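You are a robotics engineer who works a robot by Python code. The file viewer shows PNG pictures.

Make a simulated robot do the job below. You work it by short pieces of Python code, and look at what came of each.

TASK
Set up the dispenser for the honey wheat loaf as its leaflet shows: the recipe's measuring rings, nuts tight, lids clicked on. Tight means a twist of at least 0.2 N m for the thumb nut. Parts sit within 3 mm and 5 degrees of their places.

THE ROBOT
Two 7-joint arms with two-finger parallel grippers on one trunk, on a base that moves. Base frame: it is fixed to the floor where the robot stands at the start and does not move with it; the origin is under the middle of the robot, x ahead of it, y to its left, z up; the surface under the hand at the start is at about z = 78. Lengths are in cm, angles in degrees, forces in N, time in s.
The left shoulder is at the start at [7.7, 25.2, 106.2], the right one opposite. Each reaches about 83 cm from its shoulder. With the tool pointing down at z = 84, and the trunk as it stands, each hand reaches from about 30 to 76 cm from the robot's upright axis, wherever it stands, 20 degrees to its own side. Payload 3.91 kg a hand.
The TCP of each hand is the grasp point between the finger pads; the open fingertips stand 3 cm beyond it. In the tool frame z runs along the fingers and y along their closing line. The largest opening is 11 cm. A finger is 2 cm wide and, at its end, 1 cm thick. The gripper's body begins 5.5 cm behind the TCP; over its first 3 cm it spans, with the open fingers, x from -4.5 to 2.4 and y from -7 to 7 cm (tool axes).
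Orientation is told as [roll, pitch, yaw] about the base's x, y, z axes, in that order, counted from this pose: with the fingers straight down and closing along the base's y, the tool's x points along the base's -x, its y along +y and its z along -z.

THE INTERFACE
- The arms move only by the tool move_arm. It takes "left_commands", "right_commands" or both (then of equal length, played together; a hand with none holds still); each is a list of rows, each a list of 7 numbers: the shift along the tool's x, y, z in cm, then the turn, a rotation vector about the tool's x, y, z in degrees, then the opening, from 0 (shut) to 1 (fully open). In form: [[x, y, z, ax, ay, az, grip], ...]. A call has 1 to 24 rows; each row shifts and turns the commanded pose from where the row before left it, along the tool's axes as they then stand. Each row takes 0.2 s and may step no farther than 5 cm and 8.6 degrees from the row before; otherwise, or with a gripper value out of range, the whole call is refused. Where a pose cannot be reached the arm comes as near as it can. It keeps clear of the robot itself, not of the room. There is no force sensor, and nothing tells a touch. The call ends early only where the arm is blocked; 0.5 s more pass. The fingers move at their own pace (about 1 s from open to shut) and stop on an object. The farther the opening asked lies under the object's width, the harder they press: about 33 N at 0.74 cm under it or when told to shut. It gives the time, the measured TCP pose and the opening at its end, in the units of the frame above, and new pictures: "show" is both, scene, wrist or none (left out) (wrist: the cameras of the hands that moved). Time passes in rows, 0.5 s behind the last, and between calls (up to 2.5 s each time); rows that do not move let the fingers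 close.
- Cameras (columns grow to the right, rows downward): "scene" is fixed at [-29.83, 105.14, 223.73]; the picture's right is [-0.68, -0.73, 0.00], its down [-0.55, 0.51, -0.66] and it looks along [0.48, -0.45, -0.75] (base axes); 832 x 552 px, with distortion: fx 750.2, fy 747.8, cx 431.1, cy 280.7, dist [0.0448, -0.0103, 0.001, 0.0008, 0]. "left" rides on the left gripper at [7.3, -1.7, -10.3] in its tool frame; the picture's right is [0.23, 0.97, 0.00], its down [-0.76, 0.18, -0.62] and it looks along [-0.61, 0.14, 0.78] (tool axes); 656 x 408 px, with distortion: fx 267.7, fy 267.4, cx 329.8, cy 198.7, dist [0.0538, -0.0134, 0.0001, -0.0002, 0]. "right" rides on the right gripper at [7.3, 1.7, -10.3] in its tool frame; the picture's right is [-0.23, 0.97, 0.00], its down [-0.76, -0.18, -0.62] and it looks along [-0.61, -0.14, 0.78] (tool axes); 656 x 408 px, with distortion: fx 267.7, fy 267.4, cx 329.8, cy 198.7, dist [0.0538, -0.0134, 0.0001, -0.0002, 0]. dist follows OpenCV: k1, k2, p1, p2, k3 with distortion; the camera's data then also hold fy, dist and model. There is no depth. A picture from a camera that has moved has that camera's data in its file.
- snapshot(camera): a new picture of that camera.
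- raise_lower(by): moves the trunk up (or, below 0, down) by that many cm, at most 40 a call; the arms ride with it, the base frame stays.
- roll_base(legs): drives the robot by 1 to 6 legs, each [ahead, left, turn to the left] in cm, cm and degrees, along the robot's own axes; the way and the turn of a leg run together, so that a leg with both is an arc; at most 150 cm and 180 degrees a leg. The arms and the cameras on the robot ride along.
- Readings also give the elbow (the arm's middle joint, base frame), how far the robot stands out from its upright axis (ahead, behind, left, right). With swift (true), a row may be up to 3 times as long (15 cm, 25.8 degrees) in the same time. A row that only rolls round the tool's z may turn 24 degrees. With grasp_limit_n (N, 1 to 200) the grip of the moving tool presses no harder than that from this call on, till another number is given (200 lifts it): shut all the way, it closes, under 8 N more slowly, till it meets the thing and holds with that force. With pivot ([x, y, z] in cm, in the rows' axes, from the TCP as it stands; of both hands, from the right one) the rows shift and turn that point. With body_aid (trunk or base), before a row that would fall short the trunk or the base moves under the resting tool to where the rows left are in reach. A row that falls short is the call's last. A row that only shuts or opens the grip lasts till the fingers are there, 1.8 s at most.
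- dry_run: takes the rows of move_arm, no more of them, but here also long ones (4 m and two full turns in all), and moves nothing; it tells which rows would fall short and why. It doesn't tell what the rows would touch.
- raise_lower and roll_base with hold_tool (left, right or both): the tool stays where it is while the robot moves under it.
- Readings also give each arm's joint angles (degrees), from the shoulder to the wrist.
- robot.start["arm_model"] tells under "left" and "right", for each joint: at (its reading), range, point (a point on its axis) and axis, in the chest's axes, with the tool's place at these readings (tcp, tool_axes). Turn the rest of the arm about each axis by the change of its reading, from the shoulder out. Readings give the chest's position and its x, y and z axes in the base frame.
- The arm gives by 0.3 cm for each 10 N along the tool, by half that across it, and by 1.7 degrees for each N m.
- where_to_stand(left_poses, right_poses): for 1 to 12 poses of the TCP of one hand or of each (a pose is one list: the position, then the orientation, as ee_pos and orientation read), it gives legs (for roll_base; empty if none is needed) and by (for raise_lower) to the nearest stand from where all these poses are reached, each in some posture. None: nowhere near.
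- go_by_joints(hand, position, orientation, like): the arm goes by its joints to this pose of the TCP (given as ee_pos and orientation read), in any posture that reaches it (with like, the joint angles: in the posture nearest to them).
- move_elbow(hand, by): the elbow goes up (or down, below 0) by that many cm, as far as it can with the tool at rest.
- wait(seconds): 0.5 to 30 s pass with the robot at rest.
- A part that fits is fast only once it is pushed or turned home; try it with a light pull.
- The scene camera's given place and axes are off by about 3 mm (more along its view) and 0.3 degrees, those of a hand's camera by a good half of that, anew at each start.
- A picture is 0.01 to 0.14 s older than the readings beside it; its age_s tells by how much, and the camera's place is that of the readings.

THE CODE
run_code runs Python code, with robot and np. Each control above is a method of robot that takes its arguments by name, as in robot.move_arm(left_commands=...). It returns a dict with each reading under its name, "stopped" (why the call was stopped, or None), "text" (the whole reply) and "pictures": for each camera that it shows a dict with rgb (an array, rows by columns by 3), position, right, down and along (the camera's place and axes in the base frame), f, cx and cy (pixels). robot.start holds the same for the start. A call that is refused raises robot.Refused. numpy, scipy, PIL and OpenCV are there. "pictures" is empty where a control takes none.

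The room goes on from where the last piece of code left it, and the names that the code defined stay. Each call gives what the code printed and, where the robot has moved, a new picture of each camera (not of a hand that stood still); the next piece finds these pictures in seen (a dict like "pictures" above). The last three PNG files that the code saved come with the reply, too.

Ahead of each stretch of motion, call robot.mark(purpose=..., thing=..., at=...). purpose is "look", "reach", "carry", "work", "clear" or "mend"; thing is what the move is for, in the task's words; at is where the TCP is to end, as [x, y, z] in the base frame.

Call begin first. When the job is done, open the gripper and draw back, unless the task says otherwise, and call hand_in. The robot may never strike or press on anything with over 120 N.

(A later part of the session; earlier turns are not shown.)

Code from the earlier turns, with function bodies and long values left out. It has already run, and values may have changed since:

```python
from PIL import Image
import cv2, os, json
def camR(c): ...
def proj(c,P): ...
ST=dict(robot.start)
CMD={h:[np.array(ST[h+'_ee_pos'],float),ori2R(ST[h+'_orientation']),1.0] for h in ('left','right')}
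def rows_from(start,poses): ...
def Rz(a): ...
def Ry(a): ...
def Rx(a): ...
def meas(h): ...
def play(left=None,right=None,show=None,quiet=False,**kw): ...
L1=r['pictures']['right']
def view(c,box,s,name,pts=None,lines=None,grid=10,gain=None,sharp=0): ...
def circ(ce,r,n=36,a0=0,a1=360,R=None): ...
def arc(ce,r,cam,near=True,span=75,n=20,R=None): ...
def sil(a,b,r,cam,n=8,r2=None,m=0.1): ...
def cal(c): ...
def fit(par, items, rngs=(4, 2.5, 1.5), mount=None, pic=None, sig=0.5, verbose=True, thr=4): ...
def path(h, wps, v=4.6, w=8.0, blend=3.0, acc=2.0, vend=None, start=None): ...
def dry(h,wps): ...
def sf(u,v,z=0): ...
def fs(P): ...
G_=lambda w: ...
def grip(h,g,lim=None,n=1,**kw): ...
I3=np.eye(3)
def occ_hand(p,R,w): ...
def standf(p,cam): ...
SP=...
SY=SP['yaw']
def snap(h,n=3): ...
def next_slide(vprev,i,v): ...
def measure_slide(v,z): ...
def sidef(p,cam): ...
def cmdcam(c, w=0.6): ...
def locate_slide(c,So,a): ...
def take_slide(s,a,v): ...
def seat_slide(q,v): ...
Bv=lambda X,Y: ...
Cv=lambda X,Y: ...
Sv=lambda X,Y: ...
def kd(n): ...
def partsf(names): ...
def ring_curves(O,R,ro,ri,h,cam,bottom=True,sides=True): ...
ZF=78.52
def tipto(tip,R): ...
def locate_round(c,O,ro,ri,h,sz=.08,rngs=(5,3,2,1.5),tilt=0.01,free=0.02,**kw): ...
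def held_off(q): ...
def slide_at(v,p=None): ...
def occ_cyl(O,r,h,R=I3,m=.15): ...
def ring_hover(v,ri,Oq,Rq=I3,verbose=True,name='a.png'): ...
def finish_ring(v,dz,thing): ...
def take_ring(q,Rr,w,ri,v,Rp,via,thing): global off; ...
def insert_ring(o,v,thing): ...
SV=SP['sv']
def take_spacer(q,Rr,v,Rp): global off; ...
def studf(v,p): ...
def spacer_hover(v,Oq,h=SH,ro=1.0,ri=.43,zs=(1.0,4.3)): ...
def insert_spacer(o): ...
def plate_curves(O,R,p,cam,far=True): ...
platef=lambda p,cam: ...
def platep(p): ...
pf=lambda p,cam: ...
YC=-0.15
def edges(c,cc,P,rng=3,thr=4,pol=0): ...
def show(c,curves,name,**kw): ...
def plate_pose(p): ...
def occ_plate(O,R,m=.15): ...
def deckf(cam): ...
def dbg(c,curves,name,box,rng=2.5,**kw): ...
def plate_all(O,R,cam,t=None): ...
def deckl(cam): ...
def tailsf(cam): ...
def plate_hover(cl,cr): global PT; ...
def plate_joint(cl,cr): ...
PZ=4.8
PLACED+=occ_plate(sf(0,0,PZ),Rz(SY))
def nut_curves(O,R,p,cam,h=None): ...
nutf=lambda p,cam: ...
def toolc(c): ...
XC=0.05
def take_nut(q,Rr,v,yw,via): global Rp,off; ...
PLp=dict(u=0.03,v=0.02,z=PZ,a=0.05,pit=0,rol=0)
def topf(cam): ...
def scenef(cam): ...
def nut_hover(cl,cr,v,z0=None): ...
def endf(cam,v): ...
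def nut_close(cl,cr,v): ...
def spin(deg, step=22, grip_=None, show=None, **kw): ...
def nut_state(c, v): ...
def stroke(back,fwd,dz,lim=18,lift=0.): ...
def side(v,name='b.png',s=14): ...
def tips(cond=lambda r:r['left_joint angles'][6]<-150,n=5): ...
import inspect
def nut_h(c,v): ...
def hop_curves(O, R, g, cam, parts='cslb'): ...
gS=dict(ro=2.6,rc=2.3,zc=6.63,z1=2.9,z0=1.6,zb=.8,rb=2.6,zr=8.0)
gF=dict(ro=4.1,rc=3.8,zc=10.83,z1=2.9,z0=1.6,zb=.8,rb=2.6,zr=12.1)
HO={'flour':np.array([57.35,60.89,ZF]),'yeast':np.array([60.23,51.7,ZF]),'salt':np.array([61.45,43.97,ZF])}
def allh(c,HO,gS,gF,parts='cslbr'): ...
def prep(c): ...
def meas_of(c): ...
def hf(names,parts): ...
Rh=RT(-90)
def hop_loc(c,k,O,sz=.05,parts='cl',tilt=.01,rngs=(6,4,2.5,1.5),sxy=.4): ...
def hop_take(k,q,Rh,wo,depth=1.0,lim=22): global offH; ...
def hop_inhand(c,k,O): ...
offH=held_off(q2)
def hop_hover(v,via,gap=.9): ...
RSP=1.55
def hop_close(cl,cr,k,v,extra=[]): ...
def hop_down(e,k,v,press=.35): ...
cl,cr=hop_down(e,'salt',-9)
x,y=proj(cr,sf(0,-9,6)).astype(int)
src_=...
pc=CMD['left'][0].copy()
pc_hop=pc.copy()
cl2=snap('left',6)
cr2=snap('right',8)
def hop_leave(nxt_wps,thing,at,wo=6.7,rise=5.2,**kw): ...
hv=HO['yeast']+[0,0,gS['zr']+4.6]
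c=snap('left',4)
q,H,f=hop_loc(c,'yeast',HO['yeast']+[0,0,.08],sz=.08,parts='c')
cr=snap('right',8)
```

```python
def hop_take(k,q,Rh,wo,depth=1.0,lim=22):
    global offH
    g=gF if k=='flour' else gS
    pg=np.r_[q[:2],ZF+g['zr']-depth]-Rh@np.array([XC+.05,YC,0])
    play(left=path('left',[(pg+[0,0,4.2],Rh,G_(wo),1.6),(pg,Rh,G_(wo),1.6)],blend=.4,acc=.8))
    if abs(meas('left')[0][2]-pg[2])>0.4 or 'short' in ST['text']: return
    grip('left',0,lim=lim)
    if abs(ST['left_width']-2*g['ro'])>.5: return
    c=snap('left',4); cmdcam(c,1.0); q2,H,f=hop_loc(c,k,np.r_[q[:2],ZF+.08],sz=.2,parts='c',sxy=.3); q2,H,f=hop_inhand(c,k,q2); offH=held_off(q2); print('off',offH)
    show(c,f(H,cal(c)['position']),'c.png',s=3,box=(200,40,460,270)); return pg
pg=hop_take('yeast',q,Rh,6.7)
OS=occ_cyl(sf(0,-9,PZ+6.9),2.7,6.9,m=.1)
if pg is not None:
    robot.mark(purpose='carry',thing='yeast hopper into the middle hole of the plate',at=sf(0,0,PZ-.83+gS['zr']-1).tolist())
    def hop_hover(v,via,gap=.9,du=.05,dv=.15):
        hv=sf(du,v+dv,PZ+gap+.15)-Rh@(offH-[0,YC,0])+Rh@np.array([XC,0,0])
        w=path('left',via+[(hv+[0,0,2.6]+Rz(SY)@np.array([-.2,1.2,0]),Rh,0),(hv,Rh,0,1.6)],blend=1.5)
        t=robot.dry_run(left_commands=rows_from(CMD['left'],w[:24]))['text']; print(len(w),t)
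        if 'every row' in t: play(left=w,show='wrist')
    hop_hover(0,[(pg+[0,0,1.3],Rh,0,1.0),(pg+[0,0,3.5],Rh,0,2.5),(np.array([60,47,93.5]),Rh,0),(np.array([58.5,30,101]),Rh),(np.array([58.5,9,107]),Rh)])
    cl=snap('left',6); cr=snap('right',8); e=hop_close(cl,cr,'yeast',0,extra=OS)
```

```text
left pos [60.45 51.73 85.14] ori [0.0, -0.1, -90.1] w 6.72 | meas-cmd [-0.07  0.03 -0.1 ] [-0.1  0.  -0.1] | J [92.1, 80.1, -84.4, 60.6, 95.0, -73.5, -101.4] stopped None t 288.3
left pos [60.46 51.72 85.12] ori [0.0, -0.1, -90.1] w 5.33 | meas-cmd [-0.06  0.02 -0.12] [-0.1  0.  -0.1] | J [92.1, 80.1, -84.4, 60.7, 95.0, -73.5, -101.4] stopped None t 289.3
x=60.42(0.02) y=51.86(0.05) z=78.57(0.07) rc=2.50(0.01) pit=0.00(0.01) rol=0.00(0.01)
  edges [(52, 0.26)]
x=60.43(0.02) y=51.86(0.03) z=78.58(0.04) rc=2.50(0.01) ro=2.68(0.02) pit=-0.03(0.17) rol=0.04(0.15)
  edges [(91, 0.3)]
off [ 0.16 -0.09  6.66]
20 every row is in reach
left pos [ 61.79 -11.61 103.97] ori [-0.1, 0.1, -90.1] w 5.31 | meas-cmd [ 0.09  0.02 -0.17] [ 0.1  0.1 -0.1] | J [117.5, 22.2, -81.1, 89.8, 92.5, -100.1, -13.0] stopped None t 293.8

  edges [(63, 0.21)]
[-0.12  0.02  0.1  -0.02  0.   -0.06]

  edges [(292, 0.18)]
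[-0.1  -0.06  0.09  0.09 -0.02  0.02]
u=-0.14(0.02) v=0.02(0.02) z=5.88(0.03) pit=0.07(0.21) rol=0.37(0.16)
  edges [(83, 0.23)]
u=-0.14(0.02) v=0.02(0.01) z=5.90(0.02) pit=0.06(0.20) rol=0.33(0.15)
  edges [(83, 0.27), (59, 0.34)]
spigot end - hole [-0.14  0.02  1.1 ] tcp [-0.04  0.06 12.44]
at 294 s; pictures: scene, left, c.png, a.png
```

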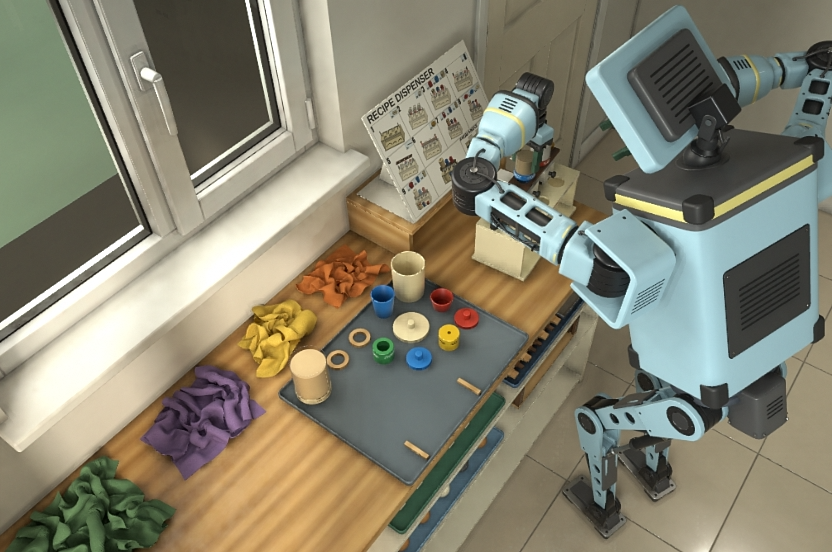

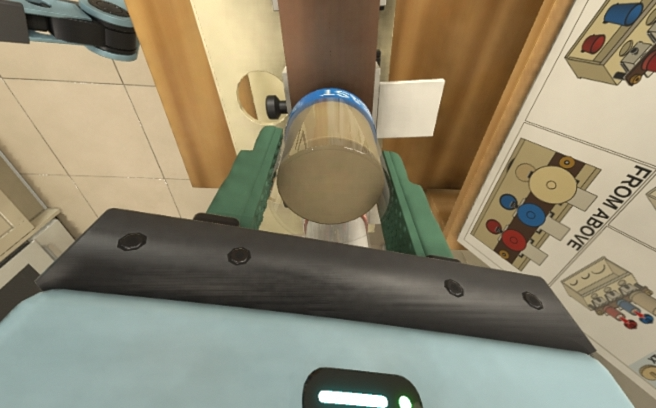

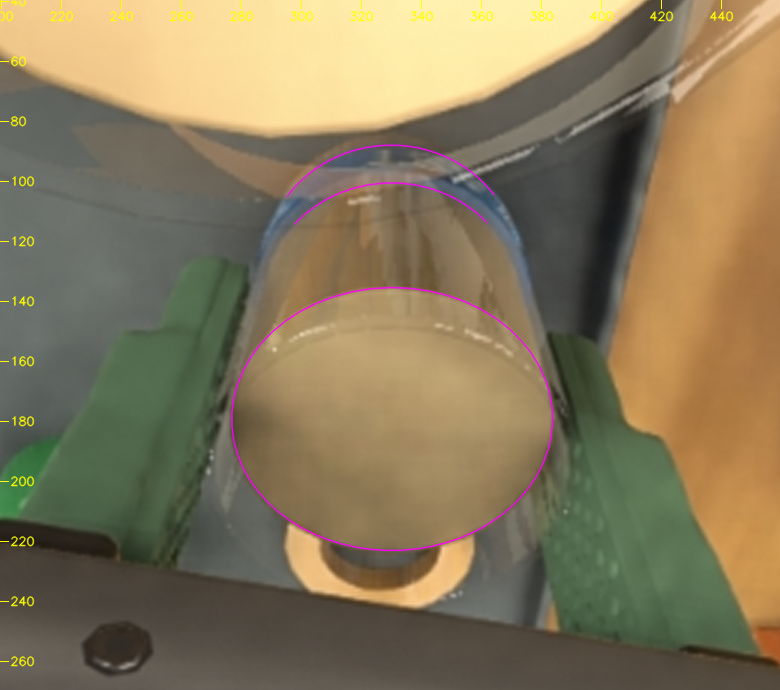

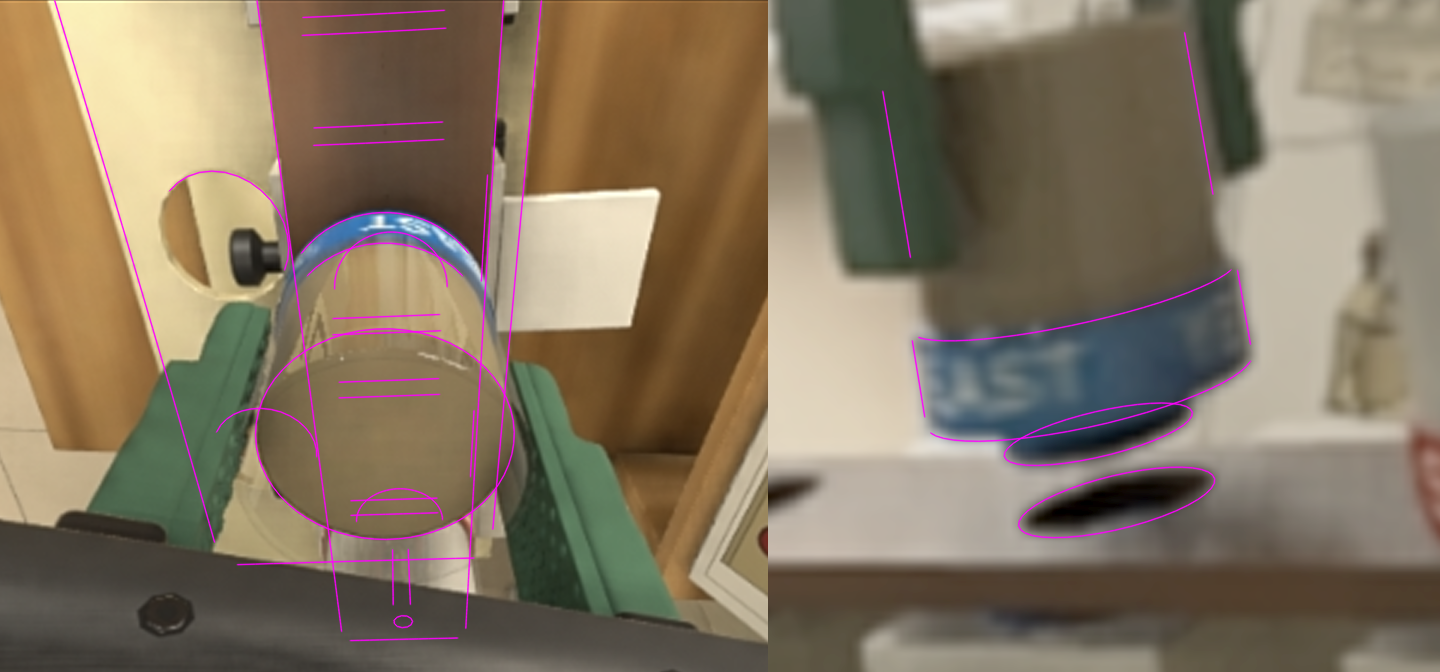

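```python
cl,cr=hop_down(e,'yeast',0,press=.15)
e2=hop_close(cl,cr,'yeast',0,extra=OS)
```

```text
left pos [ 61.99 -11.73 102.25] ori [0.1, 0.0, -90.1] w 5.31 | meas-cmd [ 0.13 -0.15  0.19] [-0.  -0.1 -0.1] | J [116.8, 22.6, -82.9, 90.1, 91.7, -97.7, -13.3] stopped None t 295.1

  edges [(59, 0.25)]
[-0.14  0.07  0.09 -0.02  0.01 -0.07]

  edges [(248, 0.2)]
[-0.05 -0.01  0.06  0.09  0.   -0.01]
u=0.03(0.02) v=-0.01(0.02) z=4.05(0.03) pit=0.12(0.21) rol=0.38(0.16)
  edges [(88, 0.33)]
u=0.03(0.02) v=0.00(0.01) z=4.08(0.02) pit=0.09(0.21) rol=0.35(0.15)
  edges [(89, 0.28), (67, 0.36)]
spigot end - hole [ 0.03  0.   -0.72] tcp [ 0.13  0.06 10.72]
at 295 s; pictures: scene, left, a.png
```

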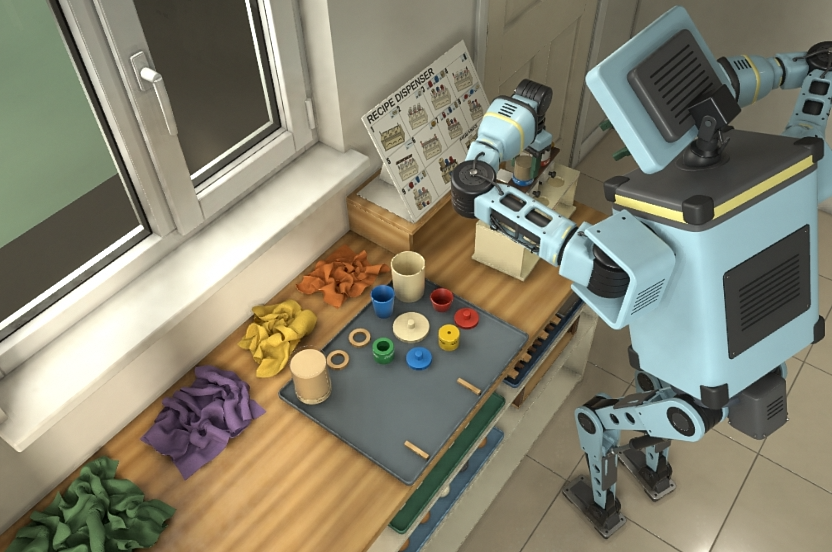

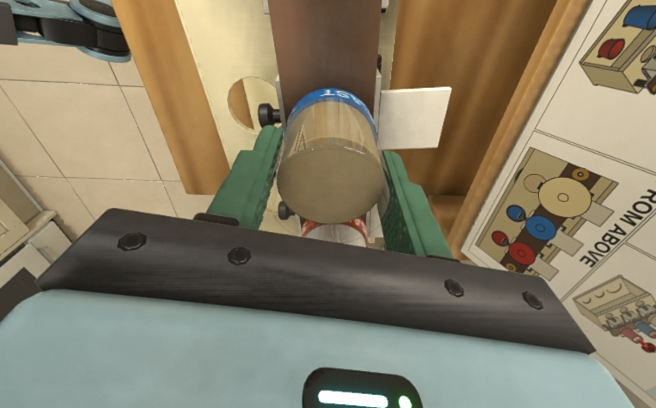

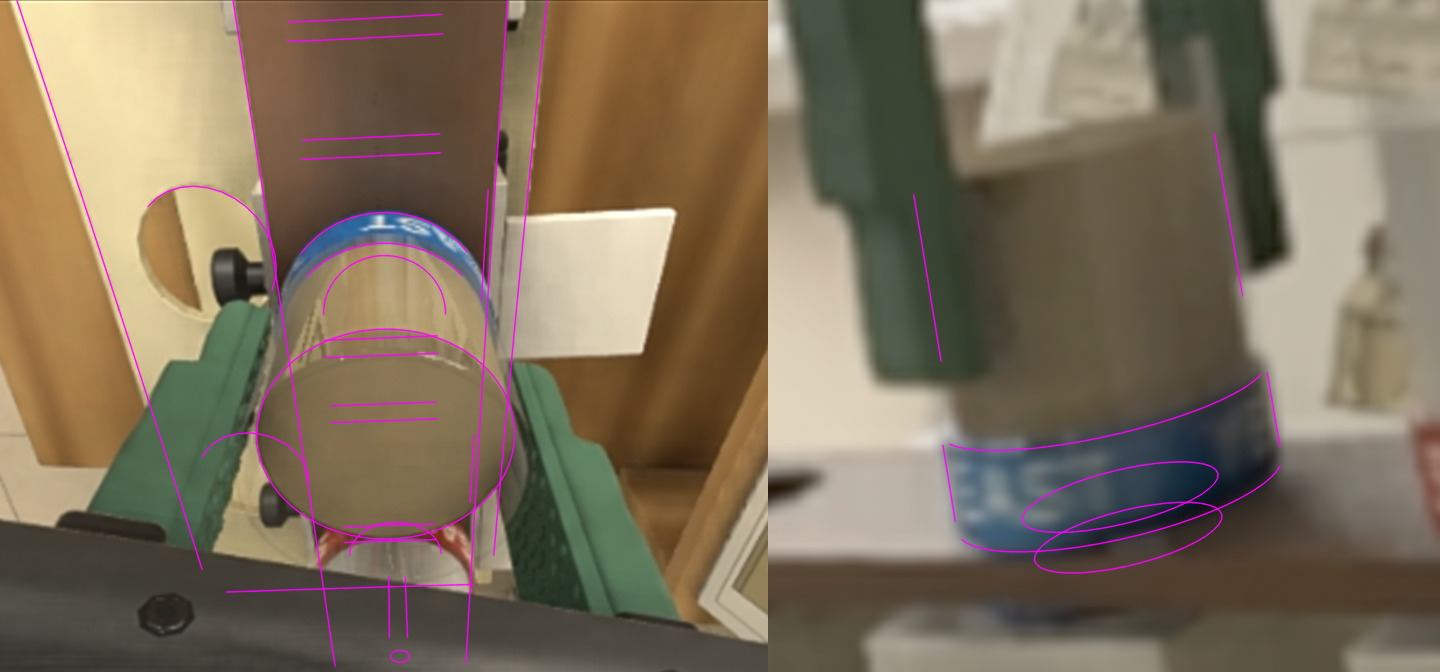

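```python
gF['ro']=4.14
hv=HO['flour']+[0.05,0.1,gF['zr']+4.6]
print(dry('left',[(CMD['left'][0]+[0,0,5.2],Rh),(np.array([58.5,28,103]),Rh),(hv,Rh),(hv-[0,0,6.1],Rh)]))
hop_leave([(np.array([59.8,0,107.5]),Rh,G_(6.7)),(np.array([57.5,32,103]),Rh,G_(10.3)),(hv+[0,-1.5,3.0],Rh),(hv,Rh,G_(10.3),1.8)],'flour hopper',HO['flour']+[0,0,10.4])
c=snap('left',4); cmdcam(c,.5); LF27=c
q,H,f=hop_loc(c,'flour',HO['flour']+[0,0,.08],sz=.08,parts='c'); print(q,held_off(q))
show(c,hop_curves(q,I3,gF,cal(c)['position'],'clr'),'a.png',s=4,box=(210,20,460,240))
```

```text
every row is in reach
23 every row is in reach
left pos [57.57 60.97 94.94] ori [-0.1, 0.1, -90.2] w 10.28 | meas-cmd [ 0.03  0.09 -0.08] [ 0.1  0.1 -0.2] | J [101.9, 80.1, -77.4, 41.3, 88.3, -88.5, -120.1] stopped None t 300.7
False
x=57.62(0.01) y=60.95(0.03) z=78.55(0.05) rc=3.91(0.01) pit=-0.00(0.01) rol=0.00(0.01)
  edges [(59, 0.16)]
[57.62 60.95 78.55] [ 0.08  0.07 16.47]
at 301 s; pictures: scene, left, a.png
```

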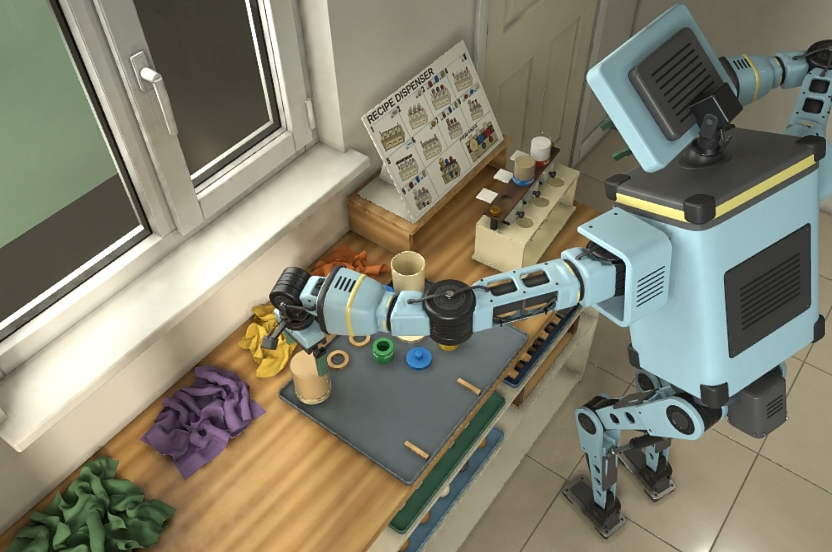

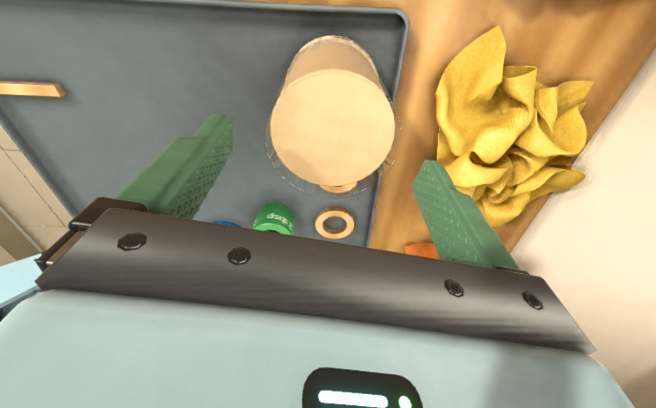

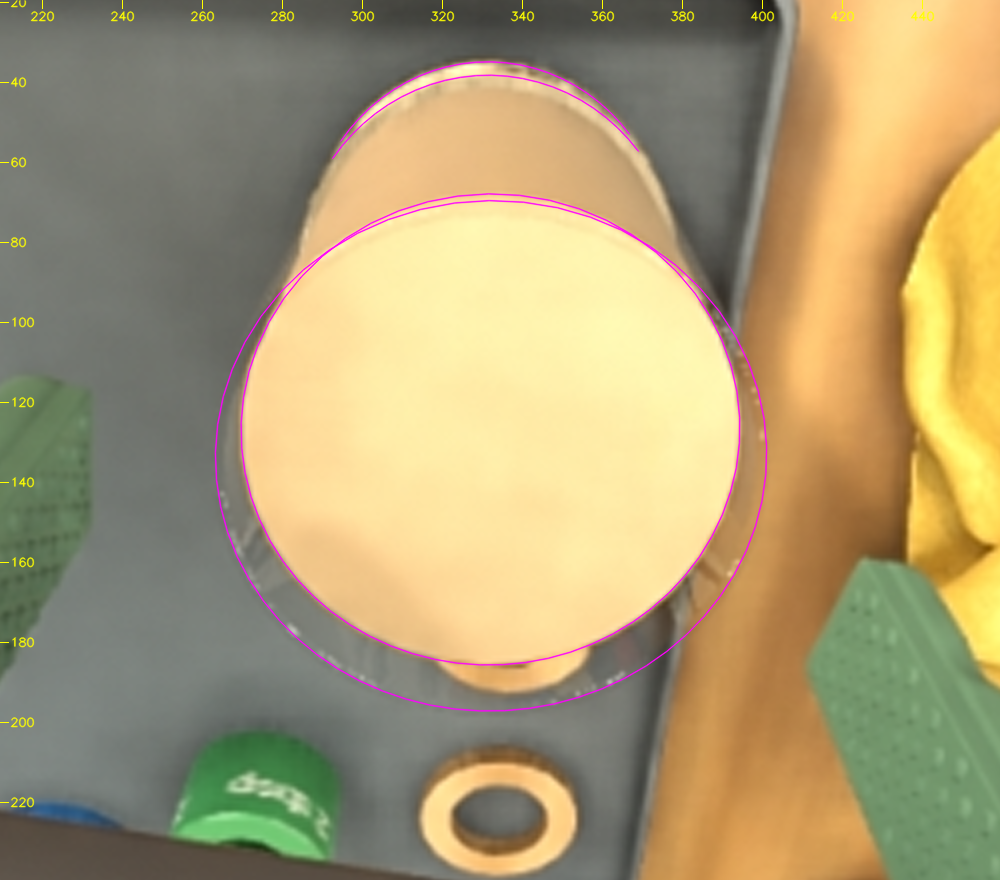

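```python
pg=hop_take('flour',q,Rh,9.9,depth=1.3,lim=30)
OS2=OS+occ_cyl(sf(0,0,PZ+6.9),2.7,6.9,m=.1)
if pg is not None:
    robot.mark(purpose='carry',thing='flour hopper into the left hole of the plate',at=sf(0,9,PZ-.83+gF['zr']-1.3).tolist())
    hop_hover(9,[(pg+[0,0,1.3],Rh,0,1.0),(pg+[0,0,3.5],Rh,0,2.2),(np.array([57.3,55,97]),Rh,0,4.0),(np.array([56.5,30,106]),Rh,0,4.0),(np.array([57.3,12,111.5]),Rh,0,4.0)],gap=1.0,du=.2,dv=.15)
    cl=snap('left',6); cr=snap('right',8); e=hop_close(cl,cr,'flour',9,extra=OS2)
```

```text
left pos [57.69 60.83 88.94] ori [-0.1, 0.2, -90.2] w 9.89 | meas-cmd [-0.08 -0.02 -0.18] [ 0.2  0.1 -0.2] | J [91.4, 77.6, -74.0, 38.1, 92.4, -81.7, -121.5] stopped None t 302.1
left pos [57.67 60.81 88.96] ori [-0.2, 0.3, -90.0] w 8.09 | meas-cmd [-0.1  -0.04 -0.16] [0.3 0.2 0. ] | J [91.4, 77.7, -74.0, 38.3, 92.2, -81.8, -121.2] stopped None t 303.0
x=57.59(0.02) y=60.97(0.03) z=78.55(0.05) rc=3.91(0.01) pit=0.00(0.01) rol=0.00(0.01)
  edges [(37, 0.19)]
x=57.57(0.02) y=61.01(0.02) z=78.57(0.03) rc=3.91(0.01) ro=4.13(0.01) pit=0.05(0.13) rol=0.16(0.10)
  edges [(75, 0.16)]
off [ 0.16 -0.2  10.55]
22 every row is in reach
left pos [ 59.76  -2.95 107.87] ori [-0.1, 0.2, -90.0] w 8.09 | meas-cmd [ 0.21 -0.04 -0.26] [0.2 0.1 0. ] | J [124.7, 37.0, -82.6, 102.2, 100.5, -101.3, -14.3] stopped None t 308.0

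  edges [(39, 0.11)]
[-0.19  0.25  0.16 -0.09 -0.02 -0.05]

  edges [(250, 0.21)]
[-0.09 -0.09  0.08  0.07 -0.03  0.03]
u=0.07(0.03) v=9.29(0.02) z=5.94(0.05) pit=-0.11(0.20) rol=0.13(0.19)
  edges [(40, 0.43)]
u=0.08(0.03) v=9.28(0.02) z=5.73(0.03) pit=-0.07(0.19) rol=0.34(0.18)
  edges [(36, 0.33), (36, 0.34)]
spigot end - hole [0.08 0.28 0.93] tcp [ 0.22  9.04 16.34]
at 308 s; pictures: scene, left, c.png, a.png
```

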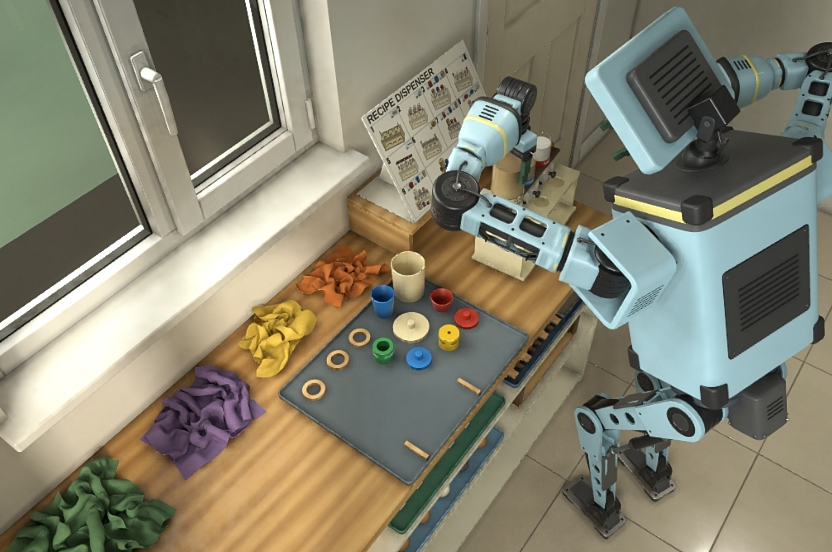

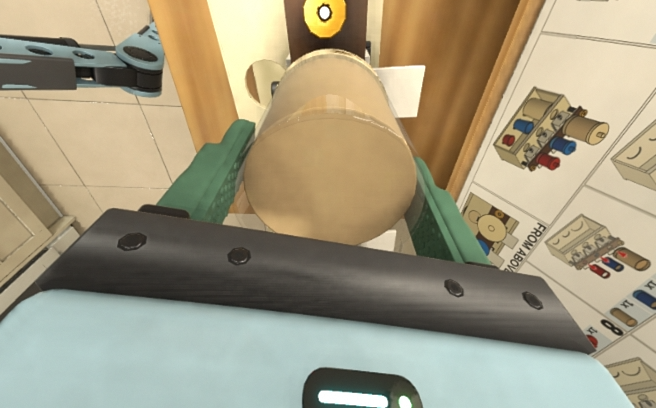

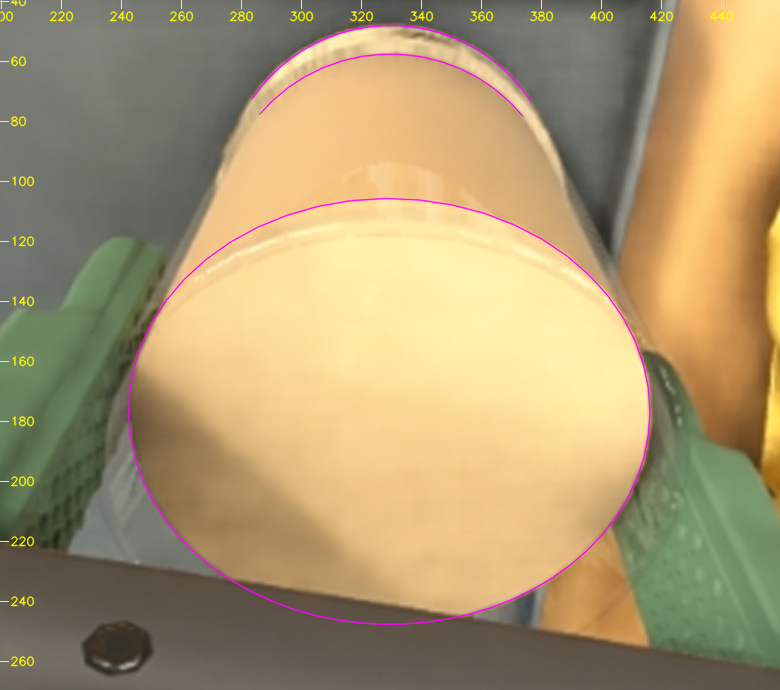

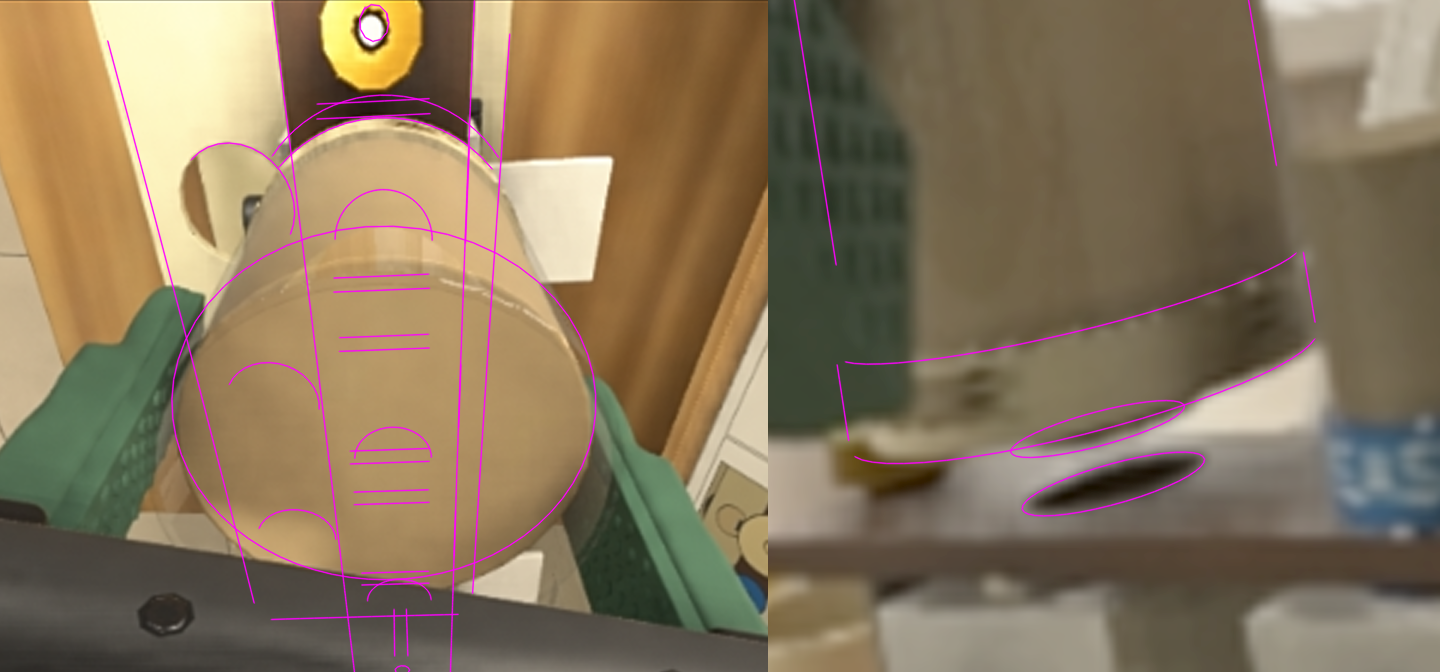

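```python
def hop_close(cl,cr,k,v,extra=[]):
    g=gF if k=='flour' else gS; pc,Rc,_=CMD['left']
    cmdcam(cl,1.0); O0,H0,_=hop_inhand(cl,k,pc+Rc@offH); c0=cal(cl); rel=camR(c0)@(O0-c0['position']); print('in hand',held_off(O0))
    cl['d']=np.zeros(6); pc=meas('left')[0]; O=pc+Rc@offH
    base=[o_ for o_ in PLACED if not(o_[0]=='box' and o_[4][1]>15)]+occ_plate(sf(0,0,PZ),Rz(SY),-.08)+occ_cyl(sf(0,SV,6.0),1.2,1.1,m=.05)+occ_cyl(sf(0,-SV,6.0),1.2,1.1,m=.05)+extra
    held=occ_hand(pc,Rc,ST['left_width'])+occ_cyl(O+[0,0,g['zr']],g['ro'],g['zr']-.83,m=.15)+occ_cyl(O+[0,0,.9],1.6,.9,m=.1)
    pfq=lambda p,cam:plate_all(*plate_pose(PLp),cam,.77)+standf(SP,cam)+([circ(sf(.02,SV,6.12),1.31,40),circ(sf(.02,SV,6.12),.43,16)] if fs(cam)[0]>-10 else [])
    for c in (cl,cr):
        c['occ']=base+held; fit({},[(c,pfq)],rngs=(4,2.5,1.5,1.2),pic=(.15,.12),thr=3); print(c['d'])
    c1=cal(cl); O=c1['position']+camR(c1).T@rel; print('by the left camera',fs(O))
    a=dict(cl); a['occ']=held[:3]; b=dict(cr); b['occ']=held[:3]+extra
    def fL(p,cam):
        Q=sf(p['u'],p['v'],p['z']); R=Rz(SY)@Ry(p['pit'])@Rx(p['rol']); z=R[:,2]
        return [circ(Q+z*g['zc'],g['rc'],60,R=R),arc(Q+z*g['z0'],g['ro'],cam,True,50,24,R),arc(Q+z*g['z1'],g['rc'],cam,True,45,16,R)]
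    def fR(p,cam):
        Q=sf(p['u'],p['v'],p['z']); R=Rz(SY)@Ry(p['pit'])@Rx(p['rol']); z=R[:,2]; n=1 if k=='flour' else 2
        return sil(Q+z*g['z0'],Q+z*g['z1'],g['ro'],cam,6)[:2]+[arc(Q+z*g['z1'],g['ro'],cam,True,70,24,R),arc(Q+z*g['z0'],g['ro'],cam,True,75,24,R)]+sil(Q+z*(g['z1']+.8),Q+z*g['zc'],g['rc'],cam,8)
    q=fs(O); par=dict(u=(q[0],.3),v=(q[1],.3),z=(q[2],.2),pit=(0,.3),rol=(0,.3))
    B_=fit(par,[(a,fL),(b,fR)],rngs=(2.5,2,1.5))
    Q=sf(B_['u'],B_['v'],B_['z']); x,y=proj(cal(cr),sf(0,v,PZ+2)).astype(int); top=[circ(sf(0,v,PZ),1.62,40)]
    A=show(cl,pfq(0,cal(cl)['position'])+fL(B_,cal(cl)['position']),None,s=2.4,box=(170,0,490,280),grid=0)
    Bm=show(cr,top+fR(B_,cal(cr)['position'])+[circ(Q+[0,0,.05],RSP,40)],None,s=8,box=(x-42,y-36,x+42,y+48),grid=0,gain=.7)
    Image.fromarray(np.hstack([A,Bm[::-1,::-1]])).save('a.png'); Image.fromarray(view(cr,(x-42,y-26,x+42,y+30),13,None,grid=0,gain=.7,sharp=.6)[::-1,::-1]).save('b.png')
    e=np.array([B_['u'],B_['v']-v,B_['z']-PZ]); print('spigot end - hole',e,'tcp',fs(pc)); return e
e=hop_close(cl,cr,'flour',9,extra=OS2)
```

```text
x=59.39(0.02) y=-2.80(0.02) z=97.62(0.03) rc=3.91(0.01) ro=4.14(0.01) pit=-0.08(0.13) rol=0.10(0.11)
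  edges [(72, 0.18)]
in hand [ 0.11 -0.16 10.51]

  edges [(80, 0.34)]
[-0.16  0.26  0.13 -0.09 -0.06 -0.05]

  edges [(250, 0.21)]
[-0.1  -0.09  0.07  0.08 -0.03  0.03]
by the left camera [0.06 8.81 5.88]
u=0.08(0.02) v=8.80(0.01) z=5.81(0.02) pit=-0.01(0.15) rol=0.24(0.10)
  edges [(67, 0.24), (42, 0.4)]
spigot end - hole [ 0.08 -0.2   1.01] tcp [ 0.41  8.94 16.24]
at 308 s; pictures: a.png, b.png
```

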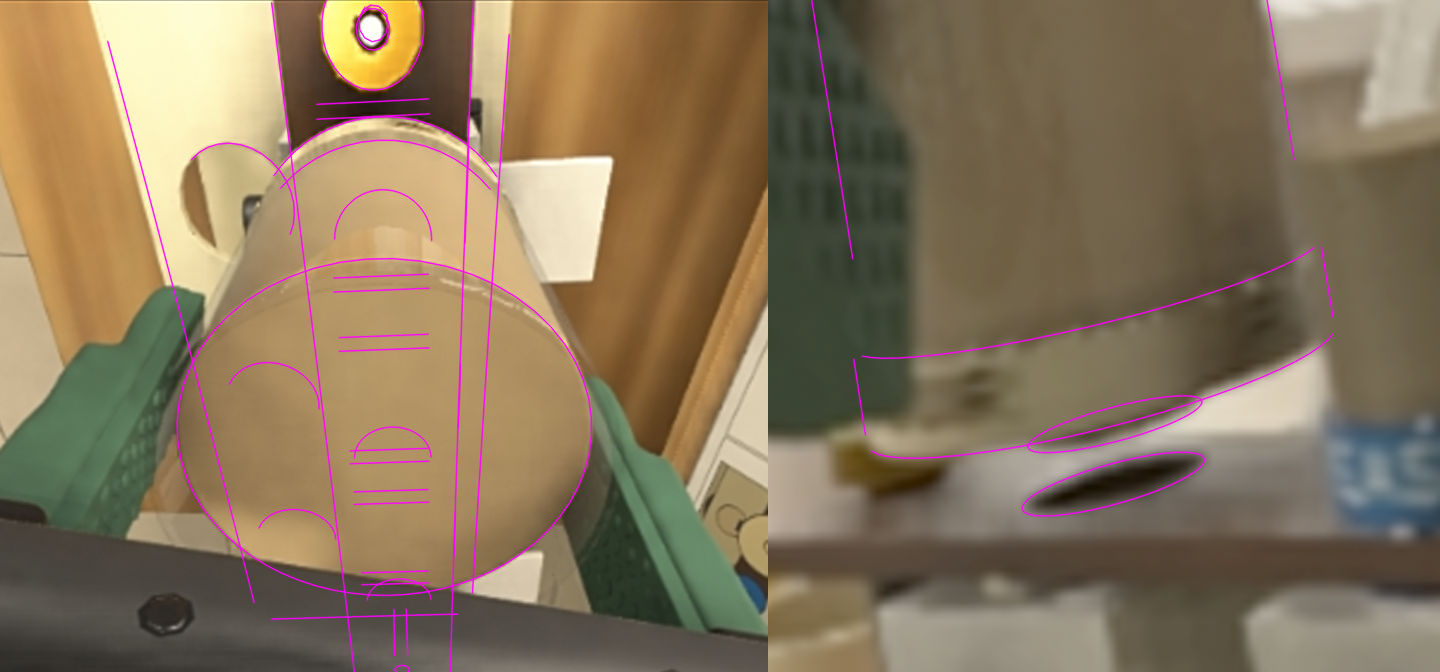

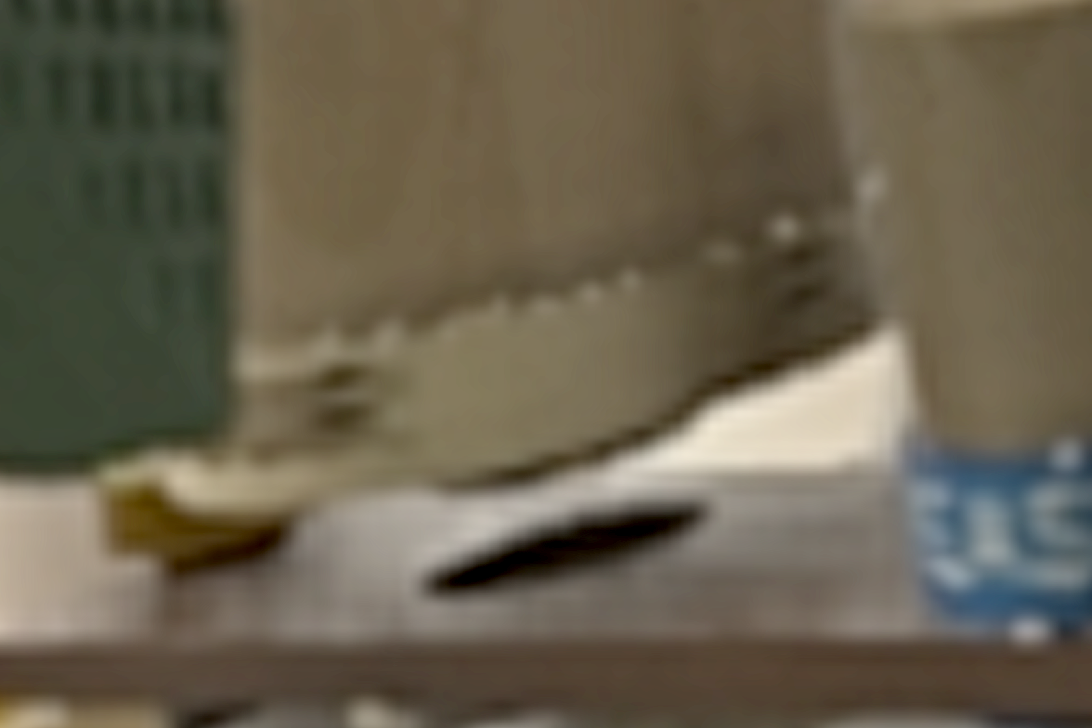

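```python
cl,cr=hop_down(e,'flour',9,press=.1)
e2=hop_close(cl,cr,'flour',9,extra=OS2)
```

```text
left pos [ 59.72  -2.62 106.12] ori [-0.2, 0.0, -90.1] w 8.09 | meas-cmd [ 0.28  0.09 -0.07] [ 0.   0.2 -0.1] | J [122.8, 37.8, -83.1, 103.5, 98.8, -99.8, -14.2] stopped None t 309.4
x=59.30(0.02) y=-2.65(0.02) z=95.66(0.04) rc=3.92(0.01) ro=4.13(0.01) pit=-0.03(0.13) rol=0.02(0.12)
  edges [(73, 0.24)]
in hand [ 0.07 -0.14 10.53]

  edges [(68, 0.32)]
[-0.12  0.05 -0.04 -0.02 -0.06 -0.04]

  edges [(204, 0.21)]
[-0.09 -0.04  0.05  0.07 -0.03  0.02]
by the left camera [0.05 8.99 4.06]
u=0.06(0.02) v=8.98(0.01) z=4.07(0.02) pit=0.00(0.15) rol=0.19(0.09)
  edges [(66, 0.22), (46, 0.15)]
spigot end - hole [ 0.06 -0.02 -0.73] tcp [ 0.45  9.27 14.49]
at 309 s; pictures: scene, left, a.png, b.png
```

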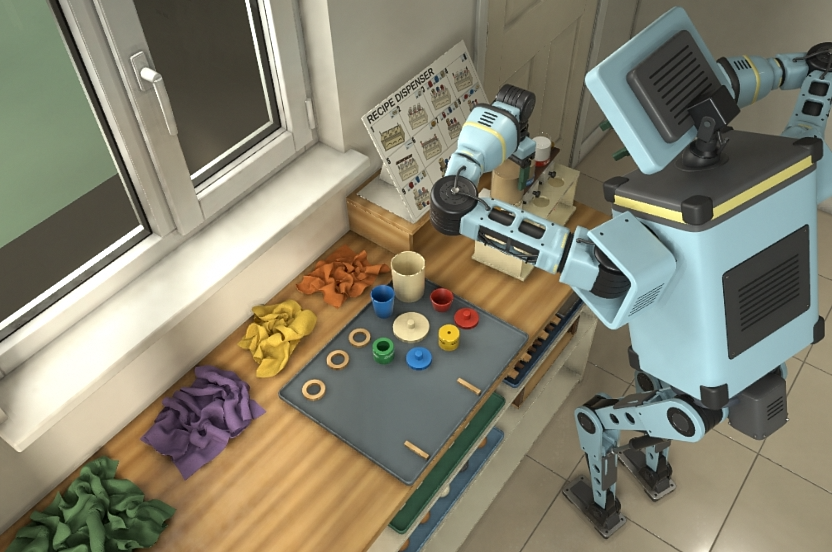

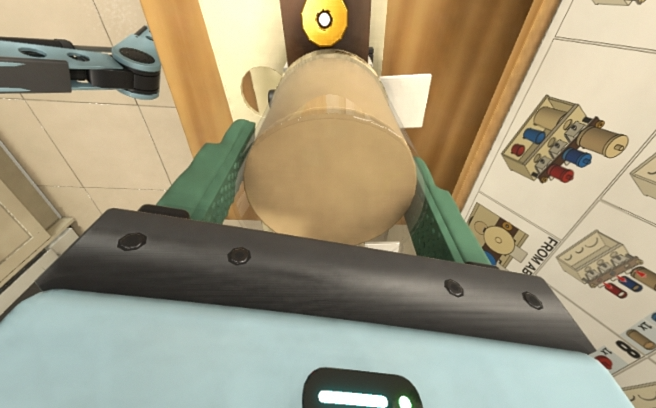

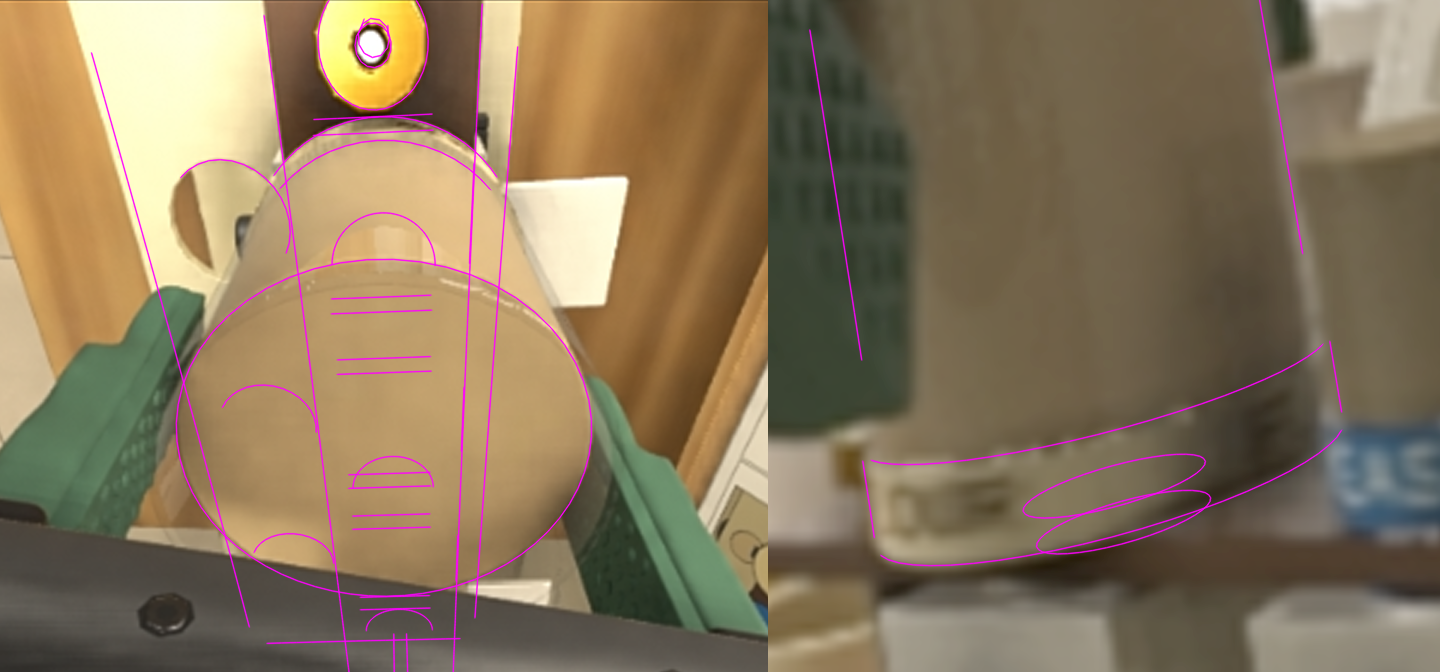

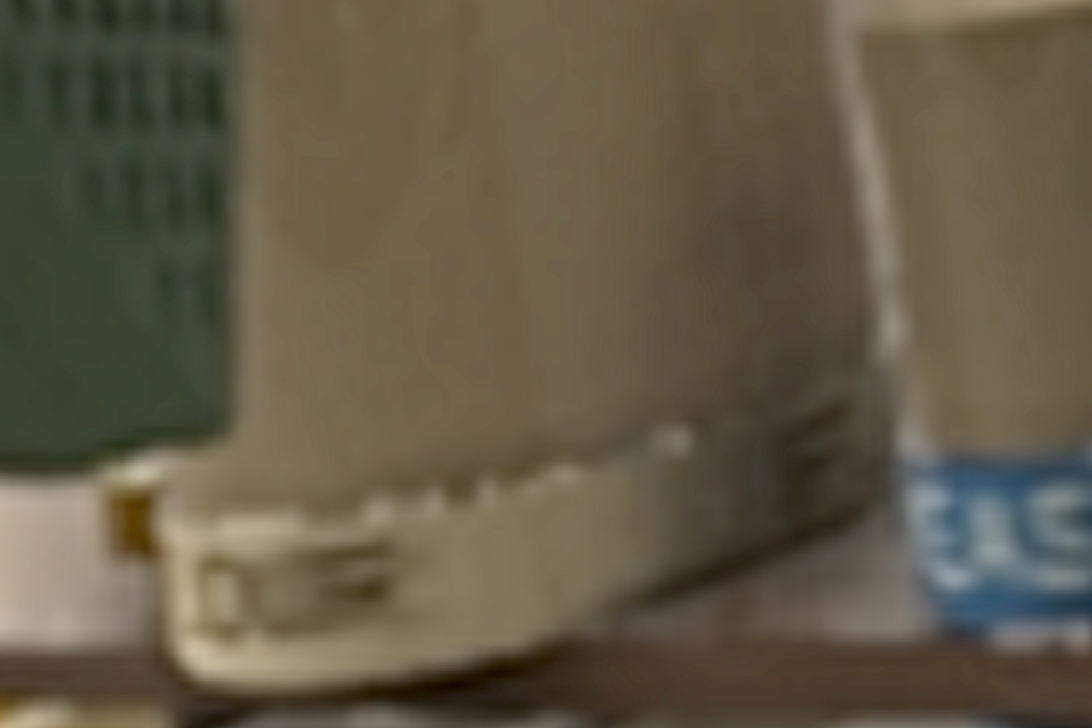

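```python
LO={'cream':np.array([55.83,32.58]),'blue':np.array([47.66,37.47]),'red':np.array([48.59,20.84])}
ims=[]
for k in ['LF7','LF8','LF12','LF16','LF17','LF19','LF20','LF21','LF23','R1','R2','R3']:
    c=globals()[k]
    for nm,P in LO.items():
        nn=np.r_[P,79.8]; Q=(nn-c['position'])@camR(c).T
        if Q[2]<1: continue
        x,y=proj(c,nn)
        if 15<x<640 and 10<y<215+(x-100)*.12:
            d=np.linalg.norm(Q); el=np.degrees(np.arcsin((c['position'][2]-nn[2])/d))
            r=max(10,int((6.0 if nm=='cream' else 4.5)*268/Q[2])); im=view(c,(int(x)-r,int(y)-r,int(x)+r,int(y)+r),280/(2*r),None,grid=0,gain=.9); im=cv2.resize(im,(280,280))[::-1,::-1].copy(); cv2.putText(im,'%s %d'%(k,el),(4,16),0,.5,(255,255,0),1); ims.append(im)
while len(ims)%5: ims.append(np.zeros((280,280,3),np.uint8))
Image.fromarray(np.vstack([np.hstack(ims[i:i+5]) for i in range(0,len(ims),5)])).save('a.png')
Image.fromarray(view(L1,(100,80,330,140),6,None,grid=0,gain=.8,sharp=.5)[::-1,::-1]).save('b.png')
```

```text
at 309 s; pictures: a.png, b.png
```

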